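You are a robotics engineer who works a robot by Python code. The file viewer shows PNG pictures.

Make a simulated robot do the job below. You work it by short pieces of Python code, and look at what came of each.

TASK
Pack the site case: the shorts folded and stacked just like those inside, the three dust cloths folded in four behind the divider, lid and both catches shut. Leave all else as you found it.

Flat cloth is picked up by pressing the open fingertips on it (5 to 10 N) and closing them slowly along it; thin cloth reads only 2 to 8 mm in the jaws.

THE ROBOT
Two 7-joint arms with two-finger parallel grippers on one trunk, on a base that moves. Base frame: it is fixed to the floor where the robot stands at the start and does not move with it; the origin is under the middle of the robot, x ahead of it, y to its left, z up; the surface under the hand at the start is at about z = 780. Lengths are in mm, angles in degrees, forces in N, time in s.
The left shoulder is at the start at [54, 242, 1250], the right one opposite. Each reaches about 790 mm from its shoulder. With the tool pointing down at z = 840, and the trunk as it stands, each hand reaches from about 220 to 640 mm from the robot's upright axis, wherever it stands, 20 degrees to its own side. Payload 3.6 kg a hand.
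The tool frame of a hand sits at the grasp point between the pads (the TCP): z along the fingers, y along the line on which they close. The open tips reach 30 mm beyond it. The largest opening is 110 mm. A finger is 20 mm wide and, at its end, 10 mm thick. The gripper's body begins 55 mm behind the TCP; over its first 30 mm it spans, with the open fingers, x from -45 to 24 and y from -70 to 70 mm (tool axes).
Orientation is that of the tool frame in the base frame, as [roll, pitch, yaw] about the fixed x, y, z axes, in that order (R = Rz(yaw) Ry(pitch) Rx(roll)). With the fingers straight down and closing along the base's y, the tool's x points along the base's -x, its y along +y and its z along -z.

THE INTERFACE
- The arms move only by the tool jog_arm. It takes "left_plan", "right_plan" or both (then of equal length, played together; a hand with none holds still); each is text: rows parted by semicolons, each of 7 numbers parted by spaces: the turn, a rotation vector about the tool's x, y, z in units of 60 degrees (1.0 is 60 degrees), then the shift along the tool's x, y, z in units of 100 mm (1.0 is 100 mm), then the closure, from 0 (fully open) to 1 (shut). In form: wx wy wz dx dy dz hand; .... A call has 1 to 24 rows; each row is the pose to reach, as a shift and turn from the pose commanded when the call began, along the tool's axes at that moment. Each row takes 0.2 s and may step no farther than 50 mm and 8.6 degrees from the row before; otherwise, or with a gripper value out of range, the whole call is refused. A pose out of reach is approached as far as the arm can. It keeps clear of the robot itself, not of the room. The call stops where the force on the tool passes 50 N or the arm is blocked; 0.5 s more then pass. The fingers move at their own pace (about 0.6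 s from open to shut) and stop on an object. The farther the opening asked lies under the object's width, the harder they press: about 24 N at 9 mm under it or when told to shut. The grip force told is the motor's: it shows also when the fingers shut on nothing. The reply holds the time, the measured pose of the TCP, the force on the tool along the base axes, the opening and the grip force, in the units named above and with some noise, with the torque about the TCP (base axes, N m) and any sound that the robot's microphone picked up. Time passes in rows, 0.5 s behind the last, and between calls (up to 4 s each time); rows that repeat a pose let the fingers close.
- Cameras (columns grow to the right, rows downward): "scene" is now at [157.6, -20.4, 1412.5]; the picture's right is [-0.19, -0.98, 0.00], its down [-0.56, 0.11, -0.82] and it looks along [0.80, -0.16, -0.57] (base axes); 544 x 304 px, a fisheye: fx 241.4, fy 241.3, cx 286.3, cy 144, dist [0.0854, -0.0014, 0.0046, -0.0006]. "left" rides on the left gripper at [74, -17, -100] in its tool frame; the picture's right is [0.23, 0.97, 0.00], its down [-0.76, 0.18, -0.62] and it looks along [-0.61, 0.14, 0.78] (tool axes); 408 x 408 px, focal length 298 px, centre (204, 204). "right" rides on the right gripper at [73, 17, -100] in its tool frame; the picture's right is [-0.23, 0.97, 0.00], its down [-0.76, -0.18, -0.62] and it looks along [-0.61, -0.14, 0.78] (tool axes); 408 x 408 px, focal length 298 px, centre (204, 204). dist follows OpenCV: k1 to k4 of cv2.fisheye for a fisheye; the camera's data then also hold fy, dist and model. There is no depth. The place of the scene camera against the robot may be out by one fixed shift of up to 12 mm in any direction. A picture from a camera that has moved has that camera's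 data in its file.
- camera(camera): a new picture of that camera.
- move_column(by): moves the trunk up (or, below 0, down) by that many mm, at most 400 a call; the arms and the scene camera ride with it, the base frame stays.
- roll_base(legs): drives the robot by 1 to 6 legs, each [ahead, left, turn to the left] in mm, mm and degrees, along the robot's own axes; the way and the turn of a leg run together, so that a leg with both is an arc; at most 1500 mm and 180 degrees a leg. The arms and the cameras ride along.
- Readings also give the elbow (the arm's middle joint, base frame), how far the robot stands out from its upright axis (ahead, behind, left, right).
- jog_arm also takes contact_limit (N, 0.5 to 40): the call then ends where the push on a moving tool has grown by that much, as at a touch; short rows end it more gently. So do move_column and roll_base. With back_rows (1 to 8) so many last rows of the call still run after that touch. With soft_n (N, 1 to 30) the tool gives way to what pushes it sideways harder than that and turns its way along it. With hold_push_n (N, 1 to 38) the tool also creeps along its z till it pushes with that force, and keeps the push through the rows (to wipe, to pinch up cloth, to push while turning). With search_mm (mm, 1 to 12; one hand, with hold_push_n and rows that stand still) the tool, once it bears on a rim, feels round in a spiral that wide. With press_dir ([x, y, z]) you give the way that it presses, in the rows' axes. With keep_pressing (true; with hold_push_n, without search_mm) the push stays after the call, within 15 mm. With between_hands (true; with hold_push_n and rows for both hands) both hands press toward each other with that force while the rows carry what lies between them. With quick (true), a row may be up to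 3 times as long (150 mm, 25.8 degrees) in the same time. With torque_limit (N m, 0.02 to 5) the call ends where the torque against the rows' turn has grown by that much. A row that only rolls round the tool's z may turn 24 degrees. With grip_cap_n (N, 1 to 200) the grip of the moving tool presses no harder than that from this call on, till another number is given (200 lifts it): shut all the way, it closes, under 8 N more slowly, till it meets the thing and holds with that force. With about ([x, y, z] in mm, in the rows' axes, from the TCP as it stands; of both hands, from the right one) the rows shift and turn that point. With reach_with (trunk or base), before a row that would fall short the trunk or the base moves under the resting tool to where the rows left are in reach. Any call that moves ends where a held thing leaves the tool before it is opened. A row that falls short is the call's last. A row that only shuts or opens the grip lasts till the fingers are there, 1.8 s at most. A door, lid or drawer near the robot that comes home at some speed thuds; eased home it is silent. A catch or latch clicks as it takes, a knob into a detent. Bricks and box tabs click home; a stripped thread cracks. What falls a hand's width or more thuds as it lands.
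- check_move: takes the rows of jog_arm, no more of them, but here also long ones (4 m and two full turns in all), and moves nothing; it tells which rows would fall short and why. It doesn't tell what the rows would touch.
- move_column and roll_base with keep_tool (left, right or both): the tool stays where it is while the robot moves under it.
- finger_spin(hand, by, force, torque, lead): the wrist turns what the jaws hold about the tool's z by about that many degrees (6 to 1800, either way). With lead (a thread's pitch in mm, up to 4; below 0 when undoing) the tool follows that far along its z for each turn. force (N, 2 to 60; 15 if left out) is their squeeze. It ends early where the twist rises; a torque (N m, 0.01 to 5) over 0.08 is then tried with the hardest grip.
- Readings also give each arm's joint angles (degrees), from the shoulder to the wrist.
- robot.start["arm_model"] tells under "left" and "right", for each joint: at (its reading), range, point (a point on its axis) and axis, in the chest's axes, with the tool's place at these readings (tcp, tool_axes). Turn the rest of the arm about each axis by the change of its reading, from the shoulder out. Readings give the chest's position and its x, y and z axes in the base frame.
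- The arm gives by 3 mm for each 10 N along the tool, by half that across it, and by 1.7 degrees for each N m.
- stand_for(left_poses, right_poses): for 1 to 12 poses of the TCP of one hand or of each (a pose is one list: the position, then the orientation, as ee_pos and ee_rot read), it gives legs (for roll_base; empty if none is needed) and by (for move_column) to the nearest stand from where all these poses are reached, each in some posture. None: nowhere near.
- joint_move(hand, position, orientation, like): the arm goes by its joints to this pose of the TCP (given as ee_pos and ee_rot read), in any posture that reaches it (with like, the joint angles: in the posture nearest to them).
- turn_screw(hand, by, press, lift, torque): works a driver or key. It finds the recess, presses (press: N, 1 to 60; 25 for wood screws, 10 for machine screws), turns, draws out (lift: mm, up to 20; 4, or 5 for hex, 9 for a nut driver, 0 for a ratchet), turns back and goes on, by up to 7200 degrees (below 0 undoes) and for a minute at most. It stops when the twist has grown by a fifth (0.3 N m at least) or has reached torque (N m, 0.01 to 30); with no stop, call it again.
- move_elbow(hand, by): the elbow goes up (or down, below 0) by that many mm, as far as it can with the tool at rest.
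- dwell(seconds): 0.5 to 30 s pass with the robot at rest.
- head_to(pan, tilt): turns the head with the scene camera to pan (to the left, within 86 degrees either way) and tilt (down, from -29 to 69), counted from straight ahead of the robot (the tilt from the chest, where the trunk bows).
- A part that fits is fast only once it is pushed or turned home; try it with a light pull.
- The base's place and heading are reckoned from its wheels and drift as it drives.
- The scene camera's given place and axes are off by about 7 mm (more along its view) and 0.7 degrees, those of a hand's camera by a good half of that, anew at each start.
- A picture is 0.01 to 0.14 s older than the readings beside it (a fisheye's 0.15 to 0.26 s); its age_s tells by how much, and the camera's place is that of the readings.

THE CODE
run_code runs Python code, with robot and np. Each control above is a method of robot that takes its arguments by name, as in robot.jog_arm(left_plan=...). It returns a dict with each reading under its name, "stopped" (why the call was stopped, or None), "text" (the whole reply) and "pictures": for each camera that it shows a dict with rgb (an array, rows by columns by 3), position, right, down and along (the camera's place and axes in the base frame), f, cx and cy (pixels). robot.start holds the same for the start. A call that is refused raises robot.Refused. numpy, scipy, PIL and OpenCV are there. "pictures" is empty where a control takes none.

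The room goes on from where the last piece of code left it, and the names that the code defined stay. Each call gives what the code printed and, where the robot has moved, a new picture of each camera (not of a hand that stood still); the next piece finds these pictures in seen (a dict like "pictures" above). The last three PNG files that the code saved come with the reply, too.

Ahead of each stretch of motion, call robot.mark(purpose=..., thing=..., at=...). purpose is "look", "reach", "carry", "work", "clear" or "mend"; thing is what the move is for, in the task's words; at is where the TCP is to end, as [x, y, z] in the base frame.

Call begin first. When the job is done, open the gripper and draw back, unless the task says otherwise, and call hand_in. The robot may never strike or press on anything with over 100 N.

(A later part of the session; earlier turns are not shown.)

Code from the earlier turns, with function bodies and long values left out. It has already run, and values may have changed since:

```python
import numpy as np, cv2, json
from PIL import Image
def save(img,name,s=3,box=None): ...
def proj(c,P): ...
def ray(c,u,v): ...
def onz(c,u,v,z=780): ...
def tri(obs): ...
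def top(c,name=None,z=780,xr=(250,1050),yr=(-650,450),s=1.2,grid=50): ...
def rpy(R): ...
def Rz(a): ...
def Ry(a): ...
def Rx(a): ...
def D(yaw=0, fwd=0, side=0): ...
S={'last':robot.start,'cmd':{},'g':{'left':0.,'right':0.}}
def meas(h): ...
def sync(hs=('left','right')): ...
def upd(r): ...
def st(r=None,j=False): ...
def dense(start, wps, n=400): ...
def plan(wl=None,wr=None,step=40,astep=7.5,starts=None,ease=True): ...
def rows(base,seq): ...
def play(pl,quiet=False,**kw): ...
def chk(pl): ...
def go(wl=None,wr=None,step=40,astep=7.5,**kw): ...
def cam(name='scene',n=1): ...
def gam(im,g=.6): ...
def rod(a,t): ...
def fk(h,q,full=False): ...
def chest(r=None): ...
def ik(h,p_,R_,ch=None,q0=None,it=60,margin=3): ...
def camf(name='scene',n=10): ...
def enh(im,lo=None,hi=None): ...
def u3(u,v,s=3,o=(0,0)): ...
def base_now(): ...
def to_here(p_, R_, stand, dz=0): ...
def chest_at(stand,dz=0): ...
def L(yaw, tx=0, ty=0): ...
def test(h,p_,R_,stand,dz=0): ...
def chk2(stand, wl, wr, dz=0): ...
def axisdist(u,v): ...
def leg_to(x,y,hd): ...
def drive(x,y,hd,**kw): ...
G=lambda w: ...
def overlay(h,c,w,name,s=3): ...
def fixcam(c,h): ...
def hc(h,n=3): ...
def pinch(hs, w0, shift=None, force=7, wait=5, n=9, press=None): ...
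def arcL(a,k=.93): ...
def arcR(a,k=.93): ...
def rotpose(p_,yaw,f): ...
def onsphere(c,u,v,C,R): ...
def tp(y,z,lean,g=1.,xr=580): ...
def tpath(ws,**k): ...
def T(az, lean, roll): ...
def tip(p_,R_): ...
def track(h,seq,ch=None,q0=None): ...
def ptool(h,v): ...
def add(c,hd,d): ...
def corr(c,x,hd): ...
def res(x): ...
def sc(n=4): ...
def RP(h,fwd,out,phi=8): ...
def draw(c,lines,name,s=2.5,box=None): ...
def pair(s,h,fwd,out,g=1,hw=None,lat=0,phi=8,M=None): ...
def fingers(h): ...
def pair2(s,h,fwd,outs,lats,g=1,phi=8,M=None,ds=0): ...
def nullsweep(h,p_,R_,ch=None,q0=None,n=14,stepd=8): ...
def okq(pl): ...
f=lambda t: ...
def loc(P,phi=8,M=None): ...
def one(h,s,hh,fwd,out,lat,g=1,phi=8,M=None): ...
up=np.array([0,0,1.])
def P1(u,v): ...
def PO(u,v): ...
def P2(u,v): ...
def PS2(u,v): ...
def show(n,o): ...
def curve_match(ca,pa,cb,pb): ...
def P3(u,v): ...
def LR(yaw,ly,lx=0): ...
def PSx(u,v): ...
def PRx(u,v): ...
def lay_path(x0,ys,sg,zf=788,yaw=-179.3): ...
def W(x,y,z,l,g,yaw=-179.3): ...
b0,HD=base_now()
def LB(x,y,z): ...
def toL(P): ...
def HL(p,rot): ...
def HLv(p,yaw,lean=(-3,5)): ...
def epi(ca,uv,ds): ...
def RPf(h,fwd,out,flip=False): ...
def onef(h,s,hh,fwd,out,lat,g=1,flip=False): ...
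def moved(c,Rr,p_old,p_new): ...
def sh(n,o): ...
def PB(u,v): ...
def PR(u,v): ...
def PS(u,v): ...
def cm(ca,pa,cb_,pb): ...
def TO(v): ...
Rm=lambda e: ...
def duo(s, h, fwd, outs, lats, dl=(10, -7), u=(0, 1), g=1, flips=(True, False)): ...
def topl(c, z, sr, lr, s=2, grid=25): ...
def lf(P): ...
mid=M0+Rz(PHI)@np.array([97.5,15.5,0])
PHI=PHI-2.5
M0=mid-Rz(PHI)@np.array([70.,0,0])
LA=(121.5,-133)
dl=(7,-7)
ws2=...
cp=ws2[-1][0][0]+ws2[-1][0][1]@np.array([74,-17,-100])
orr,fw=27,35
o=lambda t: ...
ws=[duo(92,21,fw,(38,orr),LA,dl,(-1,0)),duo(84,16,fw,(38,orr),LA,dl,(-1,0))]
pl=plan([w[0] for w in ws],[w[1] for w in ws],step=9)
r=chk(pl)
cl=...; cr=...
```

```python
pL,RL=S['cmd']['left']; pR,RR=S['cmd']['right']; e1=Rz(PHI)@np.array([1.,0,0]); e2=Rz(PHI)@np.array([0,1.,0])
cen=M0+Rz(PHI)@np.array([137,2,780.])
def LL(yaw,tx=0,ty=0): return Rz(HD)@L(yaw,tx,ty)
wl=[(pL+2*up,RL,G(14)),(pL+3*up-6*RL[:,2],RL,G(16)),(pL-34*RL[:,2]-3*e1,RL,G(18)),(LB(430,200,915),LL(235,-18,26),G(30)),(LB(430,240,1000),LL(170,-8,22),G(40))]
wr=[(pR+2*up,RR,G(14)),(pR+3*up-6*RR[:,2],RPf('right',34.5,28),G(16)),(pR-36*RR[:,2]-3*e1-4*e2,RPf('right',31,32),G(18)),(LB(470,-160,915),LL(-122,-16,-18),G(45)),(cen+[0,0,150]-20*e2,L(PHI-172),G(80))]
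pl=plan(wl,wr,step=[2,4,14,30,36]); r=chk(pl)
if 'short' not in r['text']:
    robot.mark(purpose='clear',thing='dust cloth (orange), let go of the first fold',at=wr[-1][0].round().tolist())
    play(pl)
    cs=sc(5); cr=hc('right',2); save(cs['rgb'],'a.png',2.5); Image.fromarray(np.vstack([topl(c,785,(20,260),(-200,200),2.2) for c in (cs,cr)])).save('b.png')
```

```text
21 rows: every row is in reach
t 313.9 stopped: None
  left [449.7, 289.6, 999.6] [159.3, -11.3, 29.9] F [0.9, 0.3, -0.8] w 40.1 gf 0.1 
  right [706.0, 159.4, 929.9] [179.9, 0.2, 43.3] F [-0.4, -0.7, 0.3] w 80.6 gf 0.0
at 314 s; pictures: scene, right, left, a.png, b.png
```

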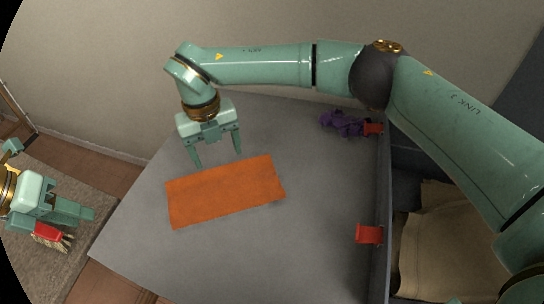

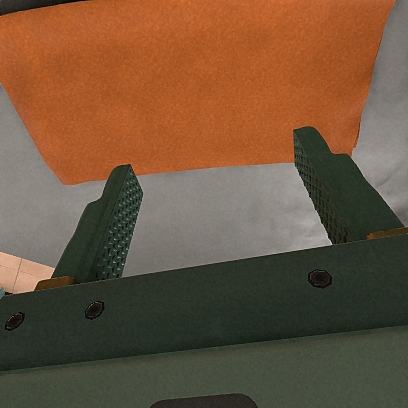

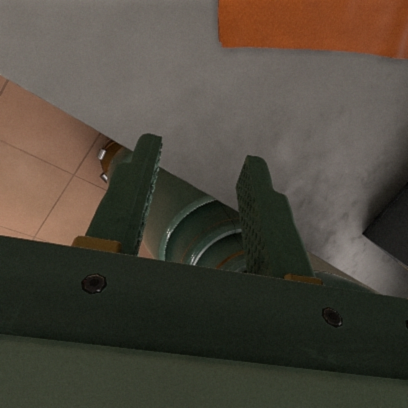

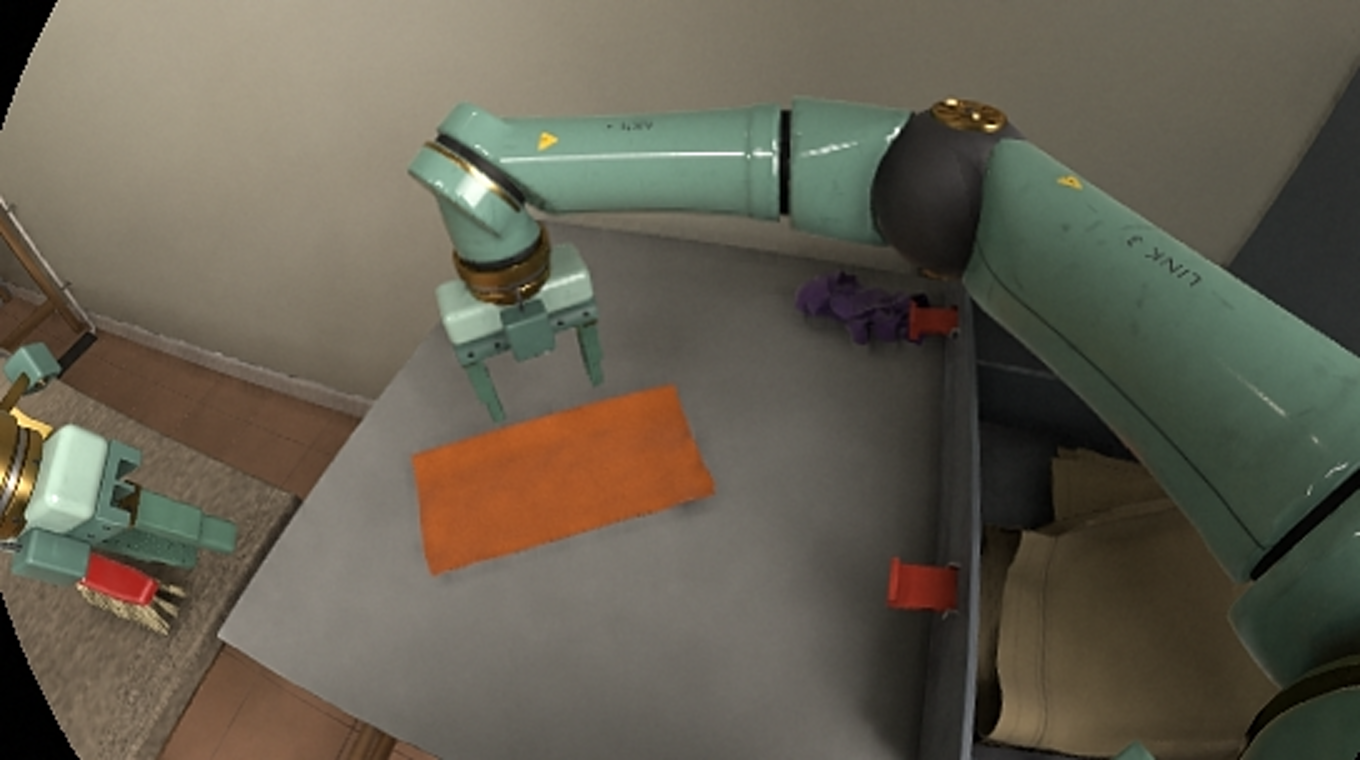

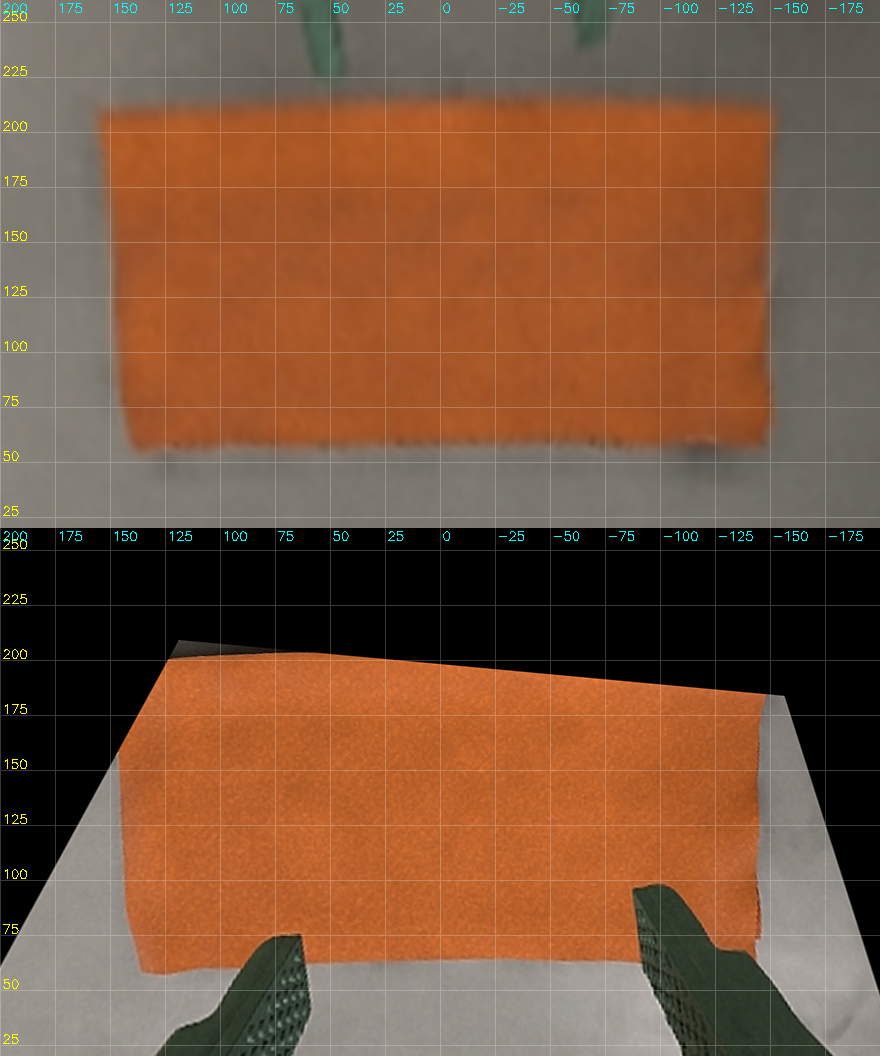

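```python
C=M0+Rz(PHI)@np.array([134,0,819.5]); R_=D(PHI-179.5)
pl=plan(None,[(C+[0,0,35]-2*e2,D(PHI-178),G(80)),(C,R_,G(80))],step=[35,16]); r=chk(pl)
if 'short' not in r['text']:
    robot.mark(purpose='reach',thing='dust cloth (orange), middle of the strip',at=C.round().tolist())
    play(pl)
    if not S['bad']:
        r=pinch(['right'],80,force=8,wait=4,n=10)
        cs=sc(3); cr=hc('right',2); save(cs['rgb'],'a.png',6,(140,120,310,250)); save(gam(cr['rgb']),'c.png',2)
```

```text
6 rows: every row is in reach
t 315.4 stopped: None
  left [449.7, 289.6, 999.6] [159.3, -11.3, 30.0] F [0.9, 0.6, -0.8] w 40.1 gf 0.1 
  right [692.9, 171.8, 818.8] [179.9, 0.0, 35.9] F [0.2, -0.4, 0.0] w 80.6 gf 0.1 
t 321.0 stopped: None
  left [449.3, 289.4, 999.8] [159.3, -11.3, 30.0] F [1.0, 0.6, -0.7] w 40.1 gf 0.1 
  right [693.1, 172.1, 813.5] [-179.8, -0.5, 35.8] F [0.8, 0.2, 8.1] w 3.4 gf 24.1
at 321 s; pictures: scene, right, a.png, c.png
```

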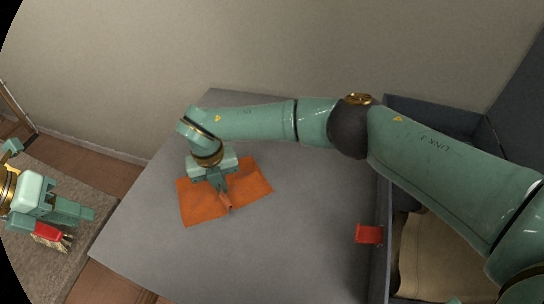

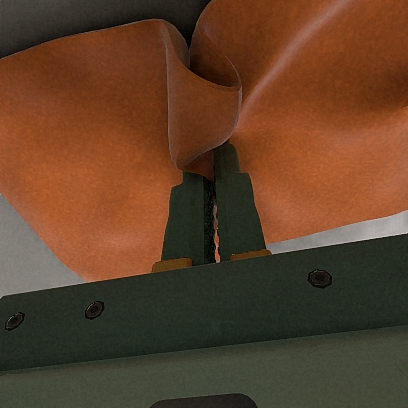

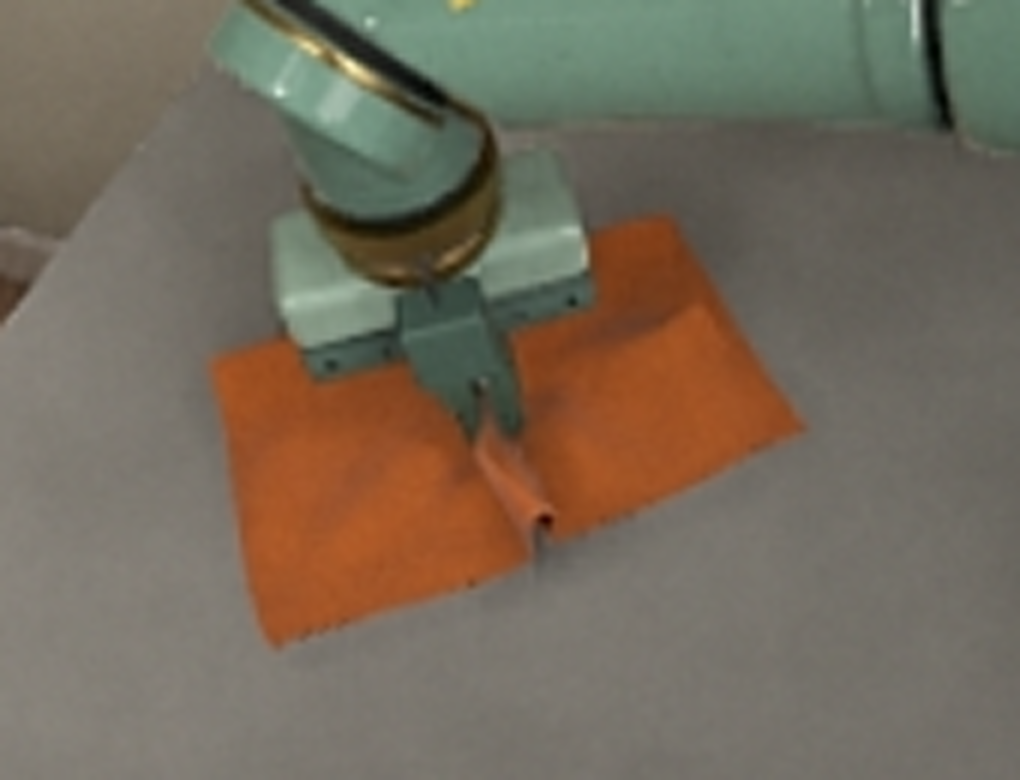

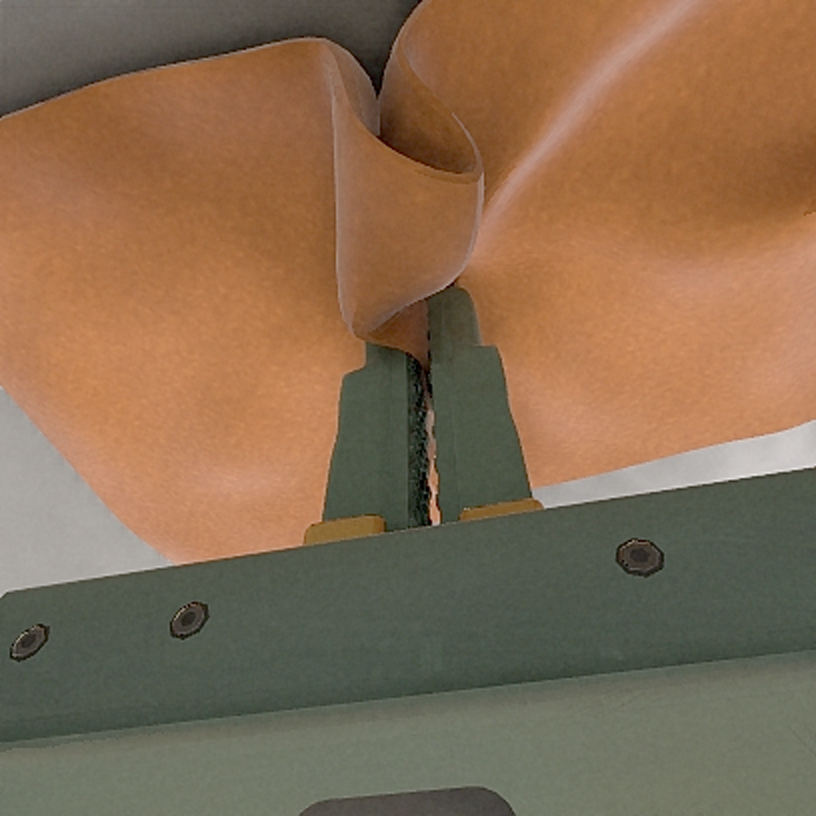

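```python
pR,RR=S['cmd']['right']; R_=D(PHI-179.5)
wr=[(pR+[0,0,40],R_,1),(pR+[2,-3,135],R_,1),(np.array([730,115,1030.]),D(-152),1)]
pl=plan(None,wr,step=[14,24,30]); r=chk(pl)
if 'short' not in r['text']:
    robot.mark(purpose='carry',thing='dust cloth (orange), lift by the cross fold',at=wr[-1][0].round().tolist())
    play(pl)
```

```text
12 rows: every row is in reach
t 326.1 stopped: None
  left [449.6, 289.8, 999.5] [159.2, -11.3, 30.0] F [1.2, 0.6, -0.9] w 40.1 gf 0.1 
  right [731.3, 116.3, 1027.8] [179.6, 0.5, 28.2] F [-0.2, -0.2, -0.3] w 3.4 gf 24.4
at 326 s; pictures: scene, right
```

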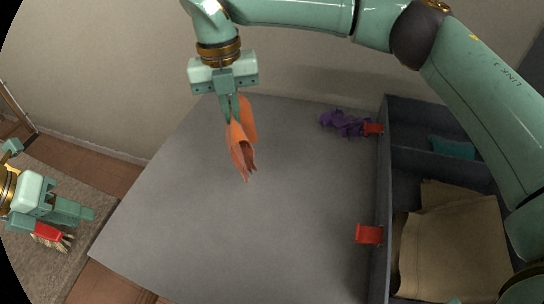

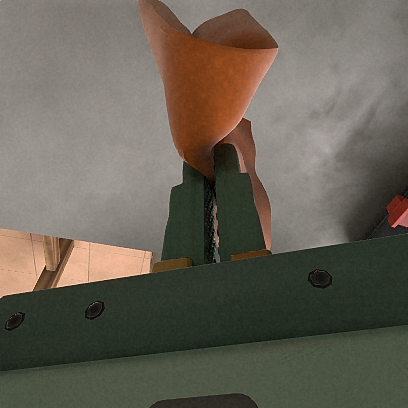

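```python
cs=sc(5); cr=hc('right',2); cl=hc('left',2); save(gam(cs['rgb']),'a.png',6,(150,50,300,220)); save(gam(cr['rgb']),'c.png',2)
```

```text
at 327 s; pictures: a.png, c.png
```

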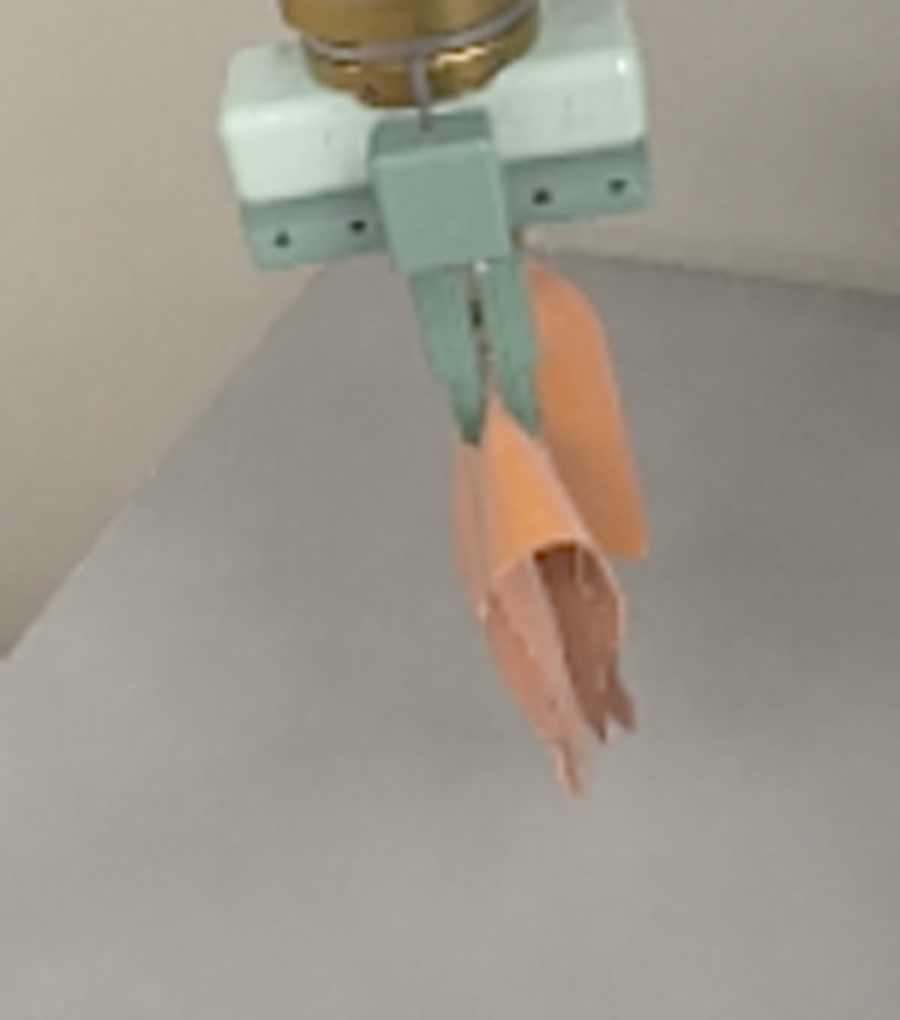

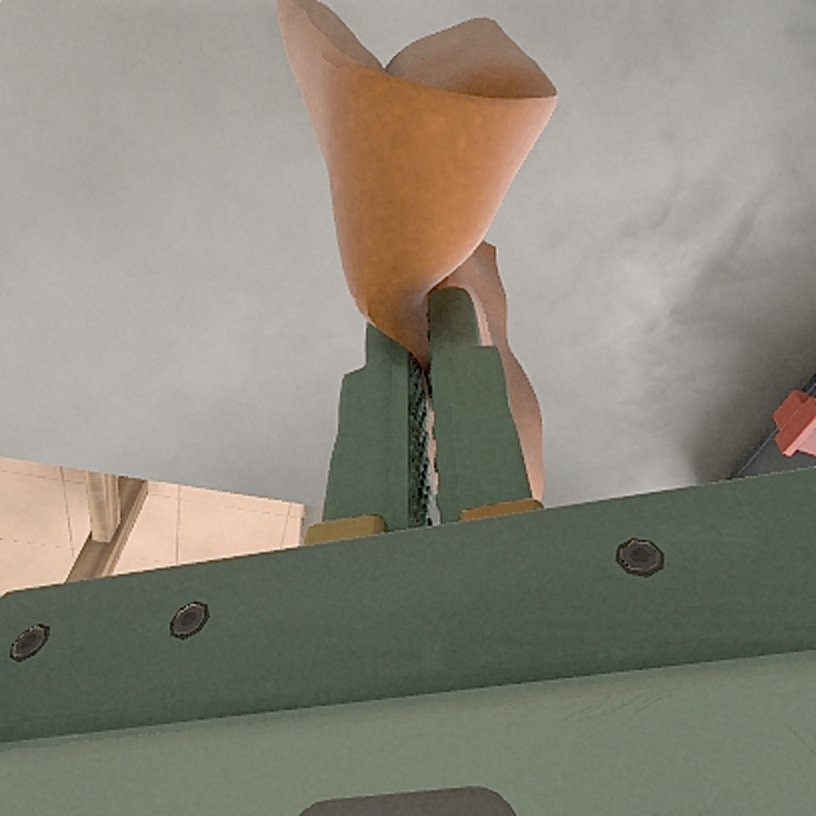

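```python
X0=985; ys=-245
wa=[(tip([860,-80,1025],L(-168,0,-3)),L(-168,0,-3),1),W(X0-15,-250,1020,-10,1),W(X0,-268,985,-18,1)]
wb=[W(X0,ys-12,950,-24,1),W(X0,ys,922,-28,1),W(X0,ys-20,900,-31,1),W(X0,ys-62,876,-35,1),W(X0,ys-98,838,-40,1)]
wc=[W(X0,ys-110,808,-43,1)]
pl=plan(None,wa+wb+wc,step=[38,36,26,22,18,16,16,16,12]); r=chk(pl)
for k in (8,14,20,len(pl['right'])):
    q,w_,pts=track('right',pl['right'][:k]); print(q.round(),round(w_,1),pts[3].round(),pts[5].round())
```

```text
30 rows: every row is in reach
[ 110.   59.  -91.   92. -121.  116.   23.] 0.0 [ 764. -393. 1199.] [ 885. -134. 1244.]
[ 105.   74.  -89.   72. -110.  105.    1.] 0.0 [ 732. -468. 1176.] [ 984. -328. 1206.]
[ 85.  78. -86.  68. -81.  79.  -5.] 0.0 [ 721. -485. 1142.] [ 985. -380. 1087.]
[ 64.  70. -87.  34. -50.  87. -47.] 0.1 [ 725. -463. 1088.] [ 985. -505.  969.]
at 327 s; pictures: scene
```

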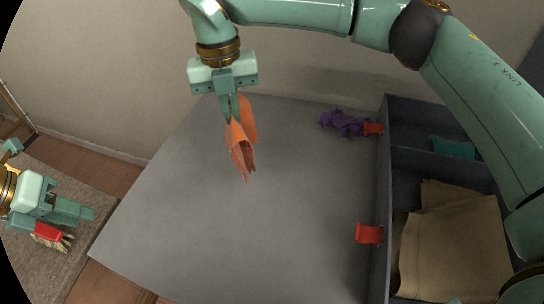

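```python
robot.mark(purpose='carry',thing='dust cloth (orange), lay it behind the divider',at=wc[-1][0].round().tolist())
play(plan(None,wa+wb,step=[38,36,26,22,18,16,16,16]))
cs=sc(5); cr=hc('right',3); save(gam(cs['rgb']),'a.png',6,(370,50,530,200)); save(gam(cr['rgb']),'b.png',2.2)
```

```text
t 334.3 stopped: None
  left [450.3, 289.2, 999.9] [159.3, -11.3, 30.0] F [0.8, 0.7, -0.8] w 40.1 gf 0.0 
  right [985.7, -361.8, 860.2] [-140.5, -0.1, 0.5] F [-0.4, -0.2, 0.0] w 3.5 gf 24.0
at 334 s; pictures: scene, right, a.png, b.png
```

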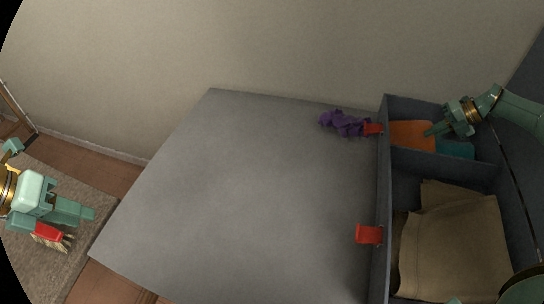

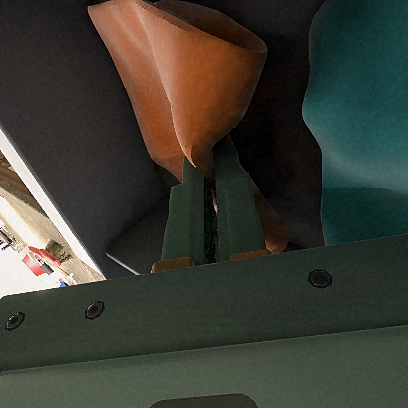

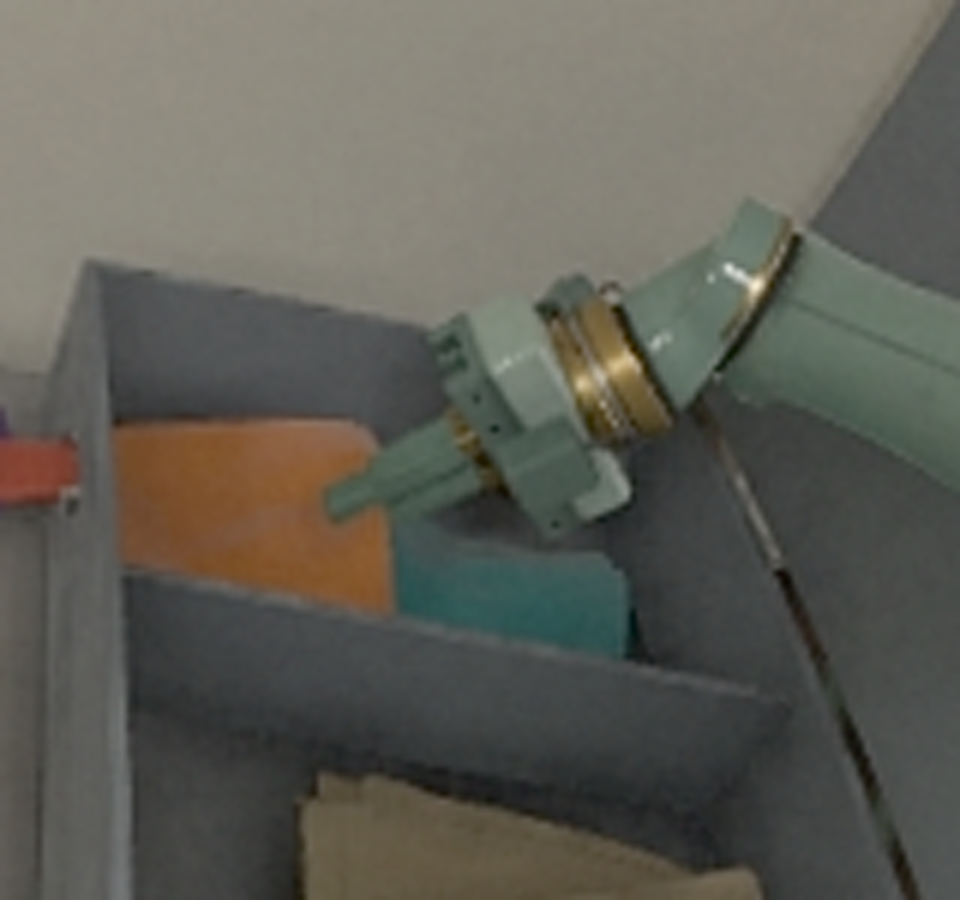

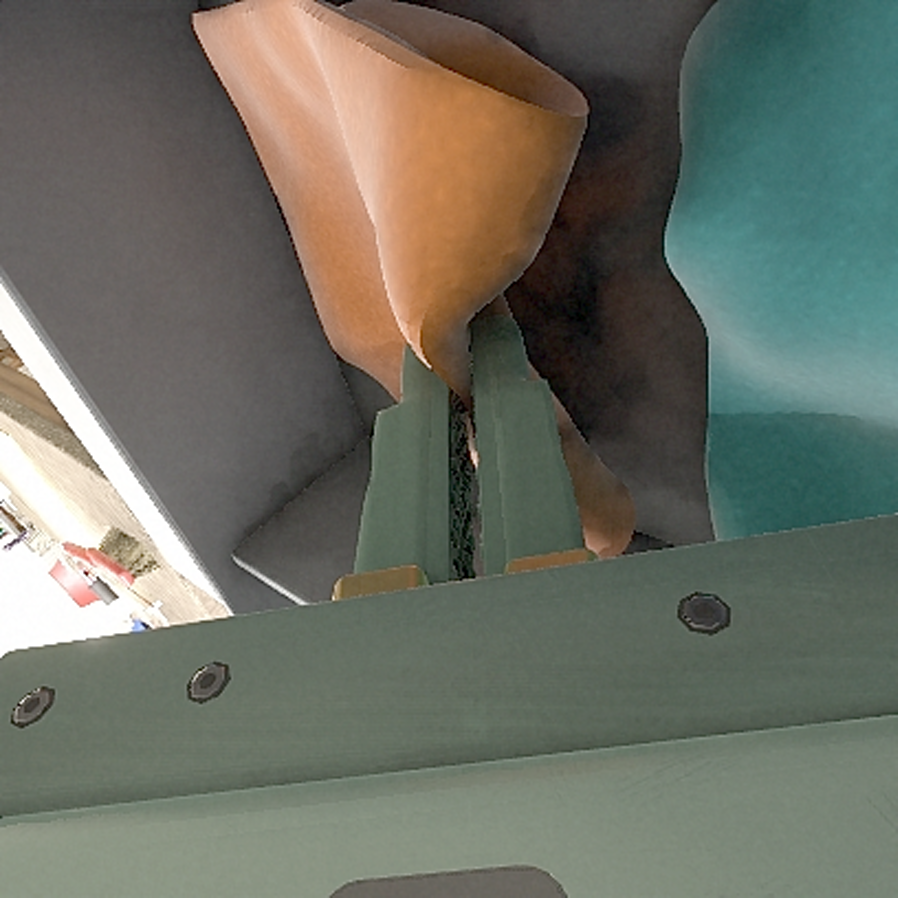

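```python
wc=[W(X0,-359,807,-44,1)]
pl=plan(None,wc,step=10); r=chk(pl)
if 'short' not in r['text']:
    play(pl,contact_limit=7)
    cs=sc(5); cr=hc('right',3); save(gam(cs['rgb']),'a.png',6,(370,50,530,200)); save(gam(cr['rgb']),'b.png',2.2)
```

```text
5 rows: every row is in reach
t 336.4 stopped: None
  left [450.2, 289.2, 999.9] [159.3, -11.3, 30.0] F [0.9, 0.4, -1.1] w 40.1 gf 0.1 
  right [985.8, -379.5, 828.4] [-136.4, -0.5, 0.6] F [-0.3, -0.1, 0.0] w 3.5 gf 24.6
at 336 s; pictures: scene, right, a.png, b.png
```

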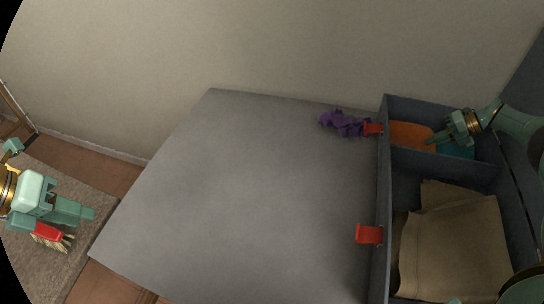

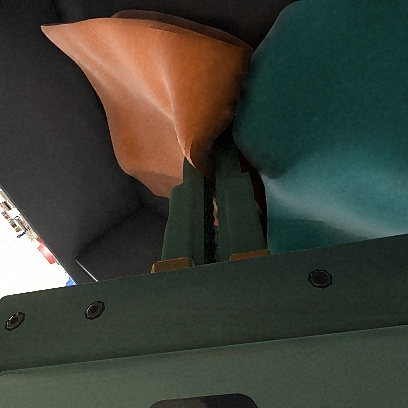

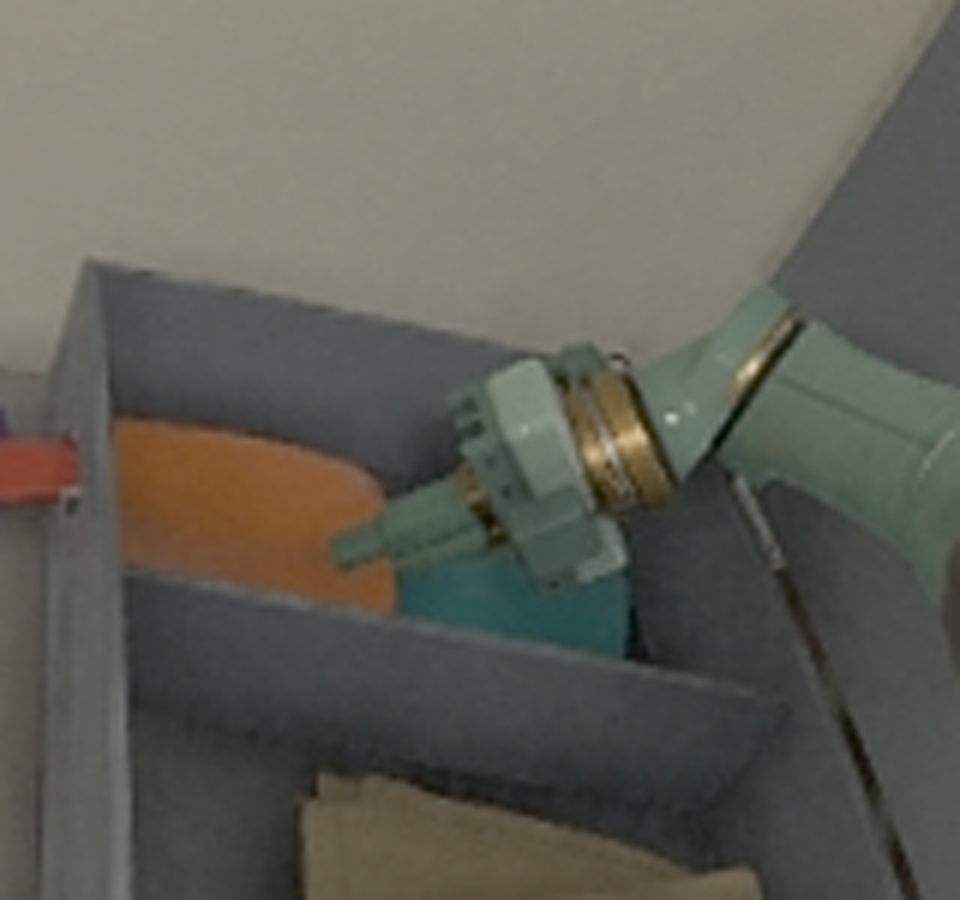

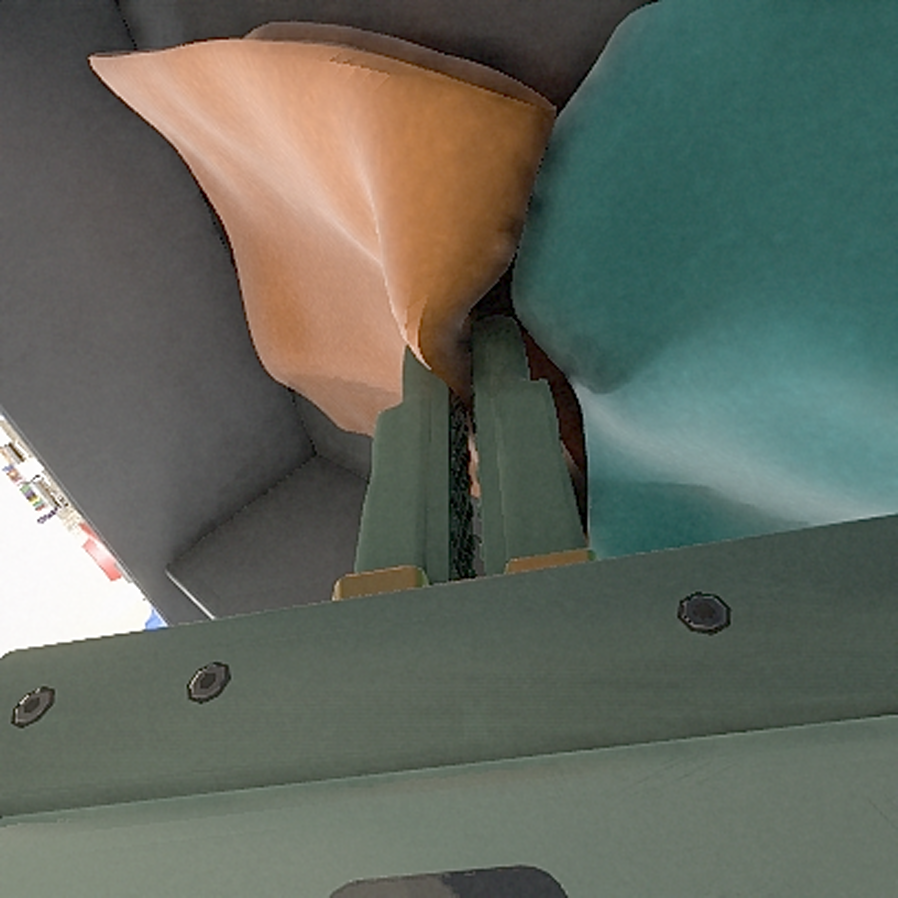

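```python
R_=L(-112,-4,0)
w2=[W(X0,-359,808,-44,G(17)),W(X0,-362,810,-44,G(20)),W(X0,-376,822,-42,G(20)),W(X0,-390,838,-34,G(22)),W(X0-3,-385,890,-20,G(26),-172),(tip([965,-305,985],R_),R_,G(40))]
pl=plan(None,w2,step=[1,4,10,12,22,30],astep=8); r=chk(pl)
if 'short' not in r['text']:
    robot.mark(purpose='clear',thing='dust cloth (orange), let go',at=w2[-1][0].round().tolist())
    play(pl)
    cs=sc(8); save(gam(cs['rgb']),'a.png',8,(375,80,505,185)); cr=hc('right',3); save(gam(cr['rgb']),'b.png',2.2)
    Image.fromarray(gam(top(cr,None,797,(870,1110),(-570,-200),2.6,25))).save('c.png')
```

```text
18 rows: every row is in reach
t 340.9 stopped: None
  left [450.3, 289.3, 999.8] [159.3, -11.3, 30.0] F [1.0, 0.7, -1.1] w 40.1 gf 0.1 
  right [964.9, -303.1, 1014.2] [176.3, -1.2, 67.9] F [0.1, -0.7, -0.2] w 40.9 gf 0.1
at 341 s; pictures: scene, right, a.png, b.png, c.png
```

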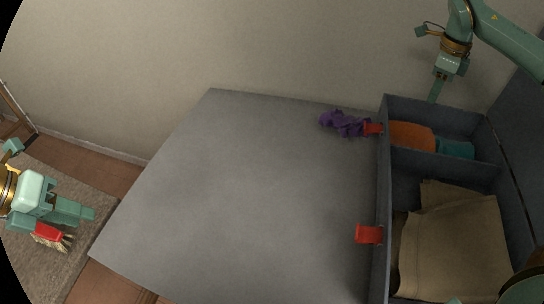

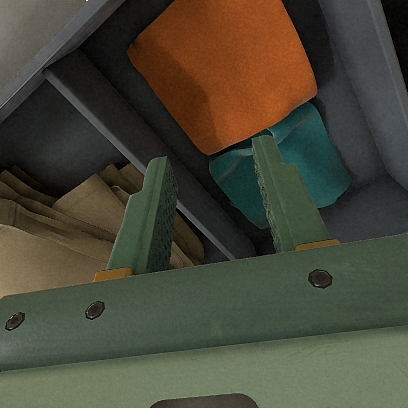

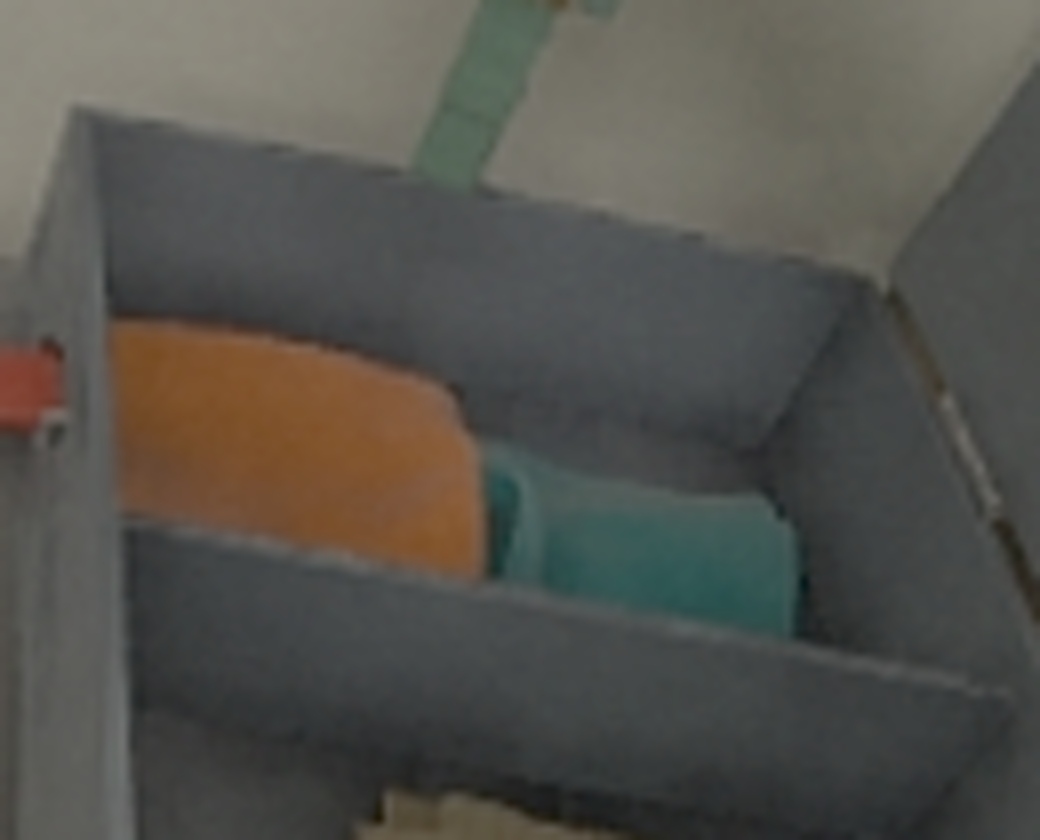

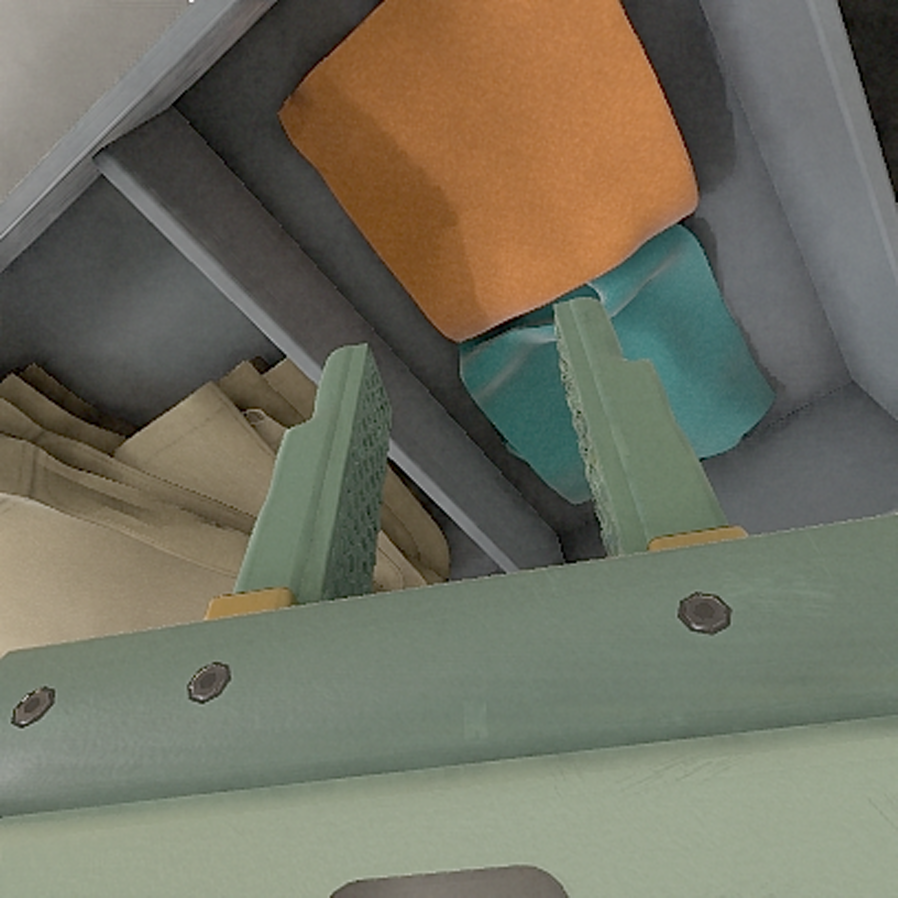

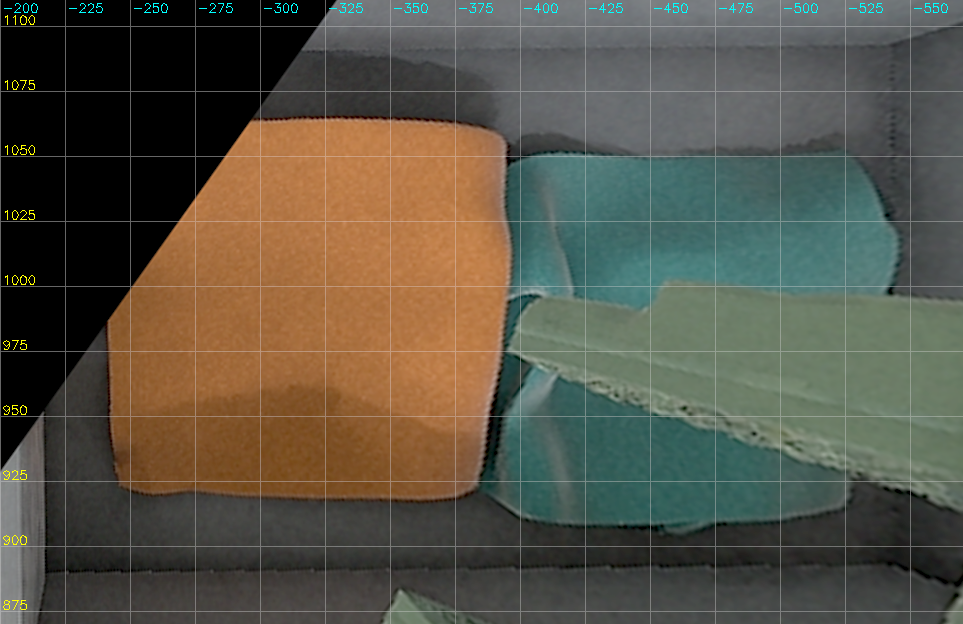

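```python
cr_a=cr
R_=L(-92,0,3); w=[(tip([982,-425,872],R_),R_,G(16))]
pl=plan(None,w,step=32); r=chk(pl)
if 'short' not in r['text']:
    robot.mark(purpose='mend',thing='dust cloth (teal), press the lifted fold flat',at=tip([982,-395,800],R_).round().tolist())
    play(pl); cr=hc('right',3); save(gam(cr['rgb']),'b.png',3.5,(80,0,360,260))
    Image.fromarray(gam(top(cr,None,797,(870,1110),(-570,-200),2.6,25))).save('c.png')
```

```text
7 rows: every row is in reach
t 342.9 stopped: None
  left [450.1, 289.2, 999.9] [159.3, -11.3, 30.0] F [1.0, 0.8, -0.7] w 40.1 gf 0.1 
  right [982.9, -422.4, 902.0] [-179.6, 3.5, 88.2] F [0.1, -0.5, 0.2] w 14.9 gf 0.1
at 343 s; pictures: scene, right, b.png, c.png
```

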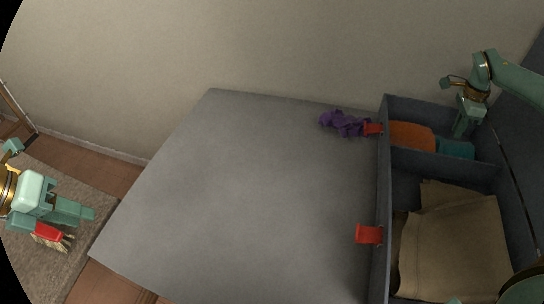

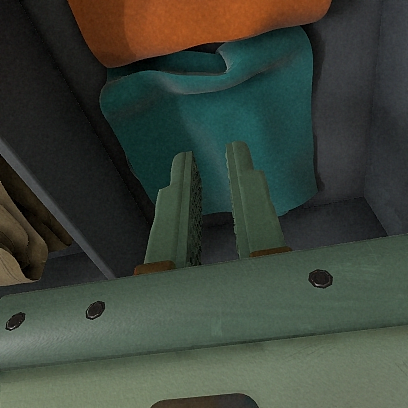

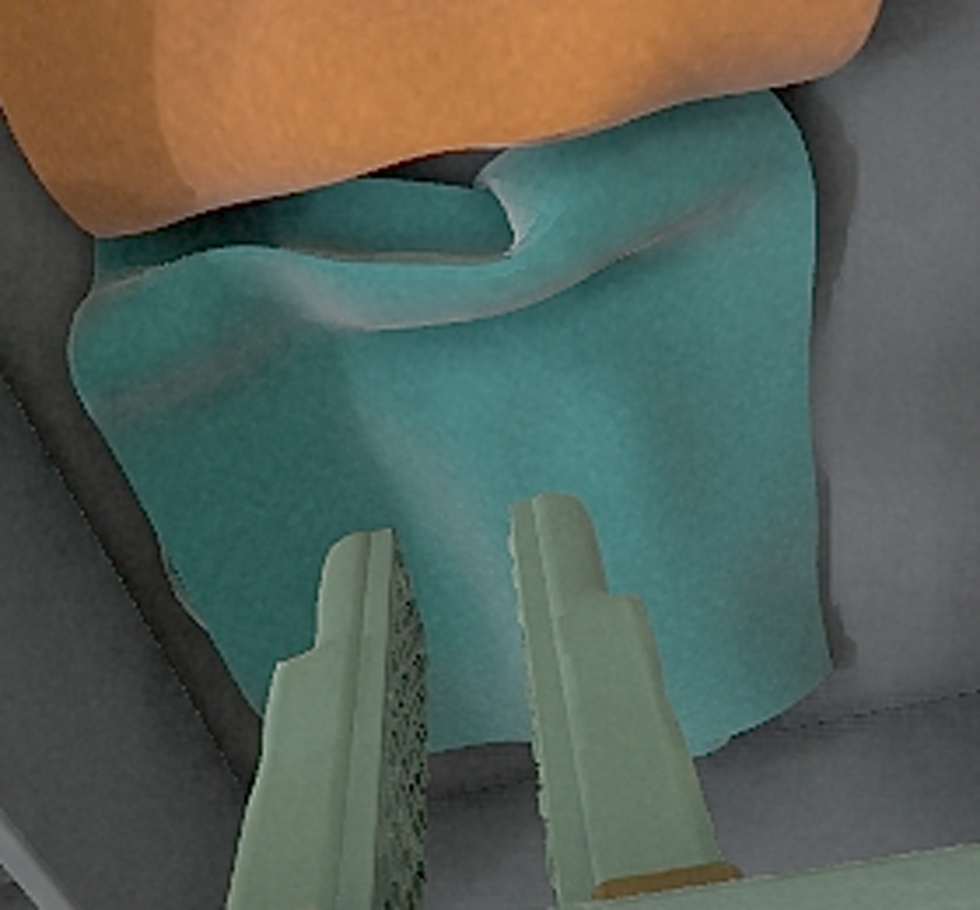

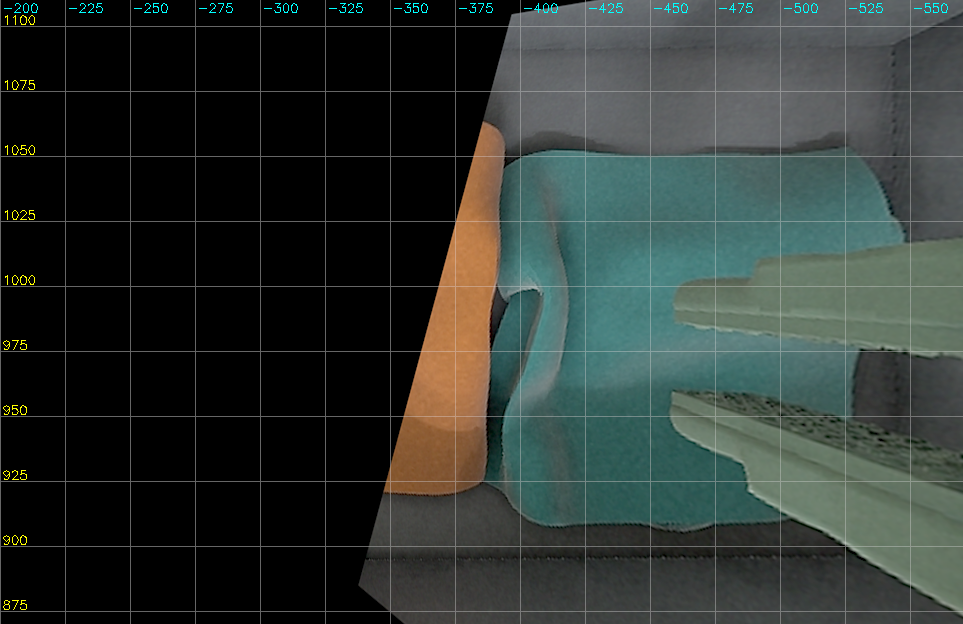

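```python
w=[(tip([982,-417,836],R_),R_,G(16))]; w2=[(tip([982,-405,815],R_),R_,G(16)),(tip([982,-396,800],R_),R_,G(16)),(tip([982,-395,791],R_),R_,G(16))]
go(None,w,step=18,quiet=True); go(None,w2,step=6,contact_limit=4)
cr=hc('right',2); save(gam(cr['rgb']),'b.png',2.2)
```

```text
!! right off by 2.1 0.7
t 347.0 stopped: stopped in row 10 (right hand): the force on the tool changed by as much as was asked; the commanded pose now lies on the row's line, as far along as the tool got
  left [450.0, 289.2, 999.9] [159.3, -11.3, 30.0] F [1.1, 0.5, -1.0] w 40.1 gf 0.1 
  right [982.6, -392.7, 822.8] [-179.6, 3.5, 88.2] F [-0.6, -1.0, 2.4] w 14.9 gf 0.0
at 347 s; pictures: scene, right, b.png
```

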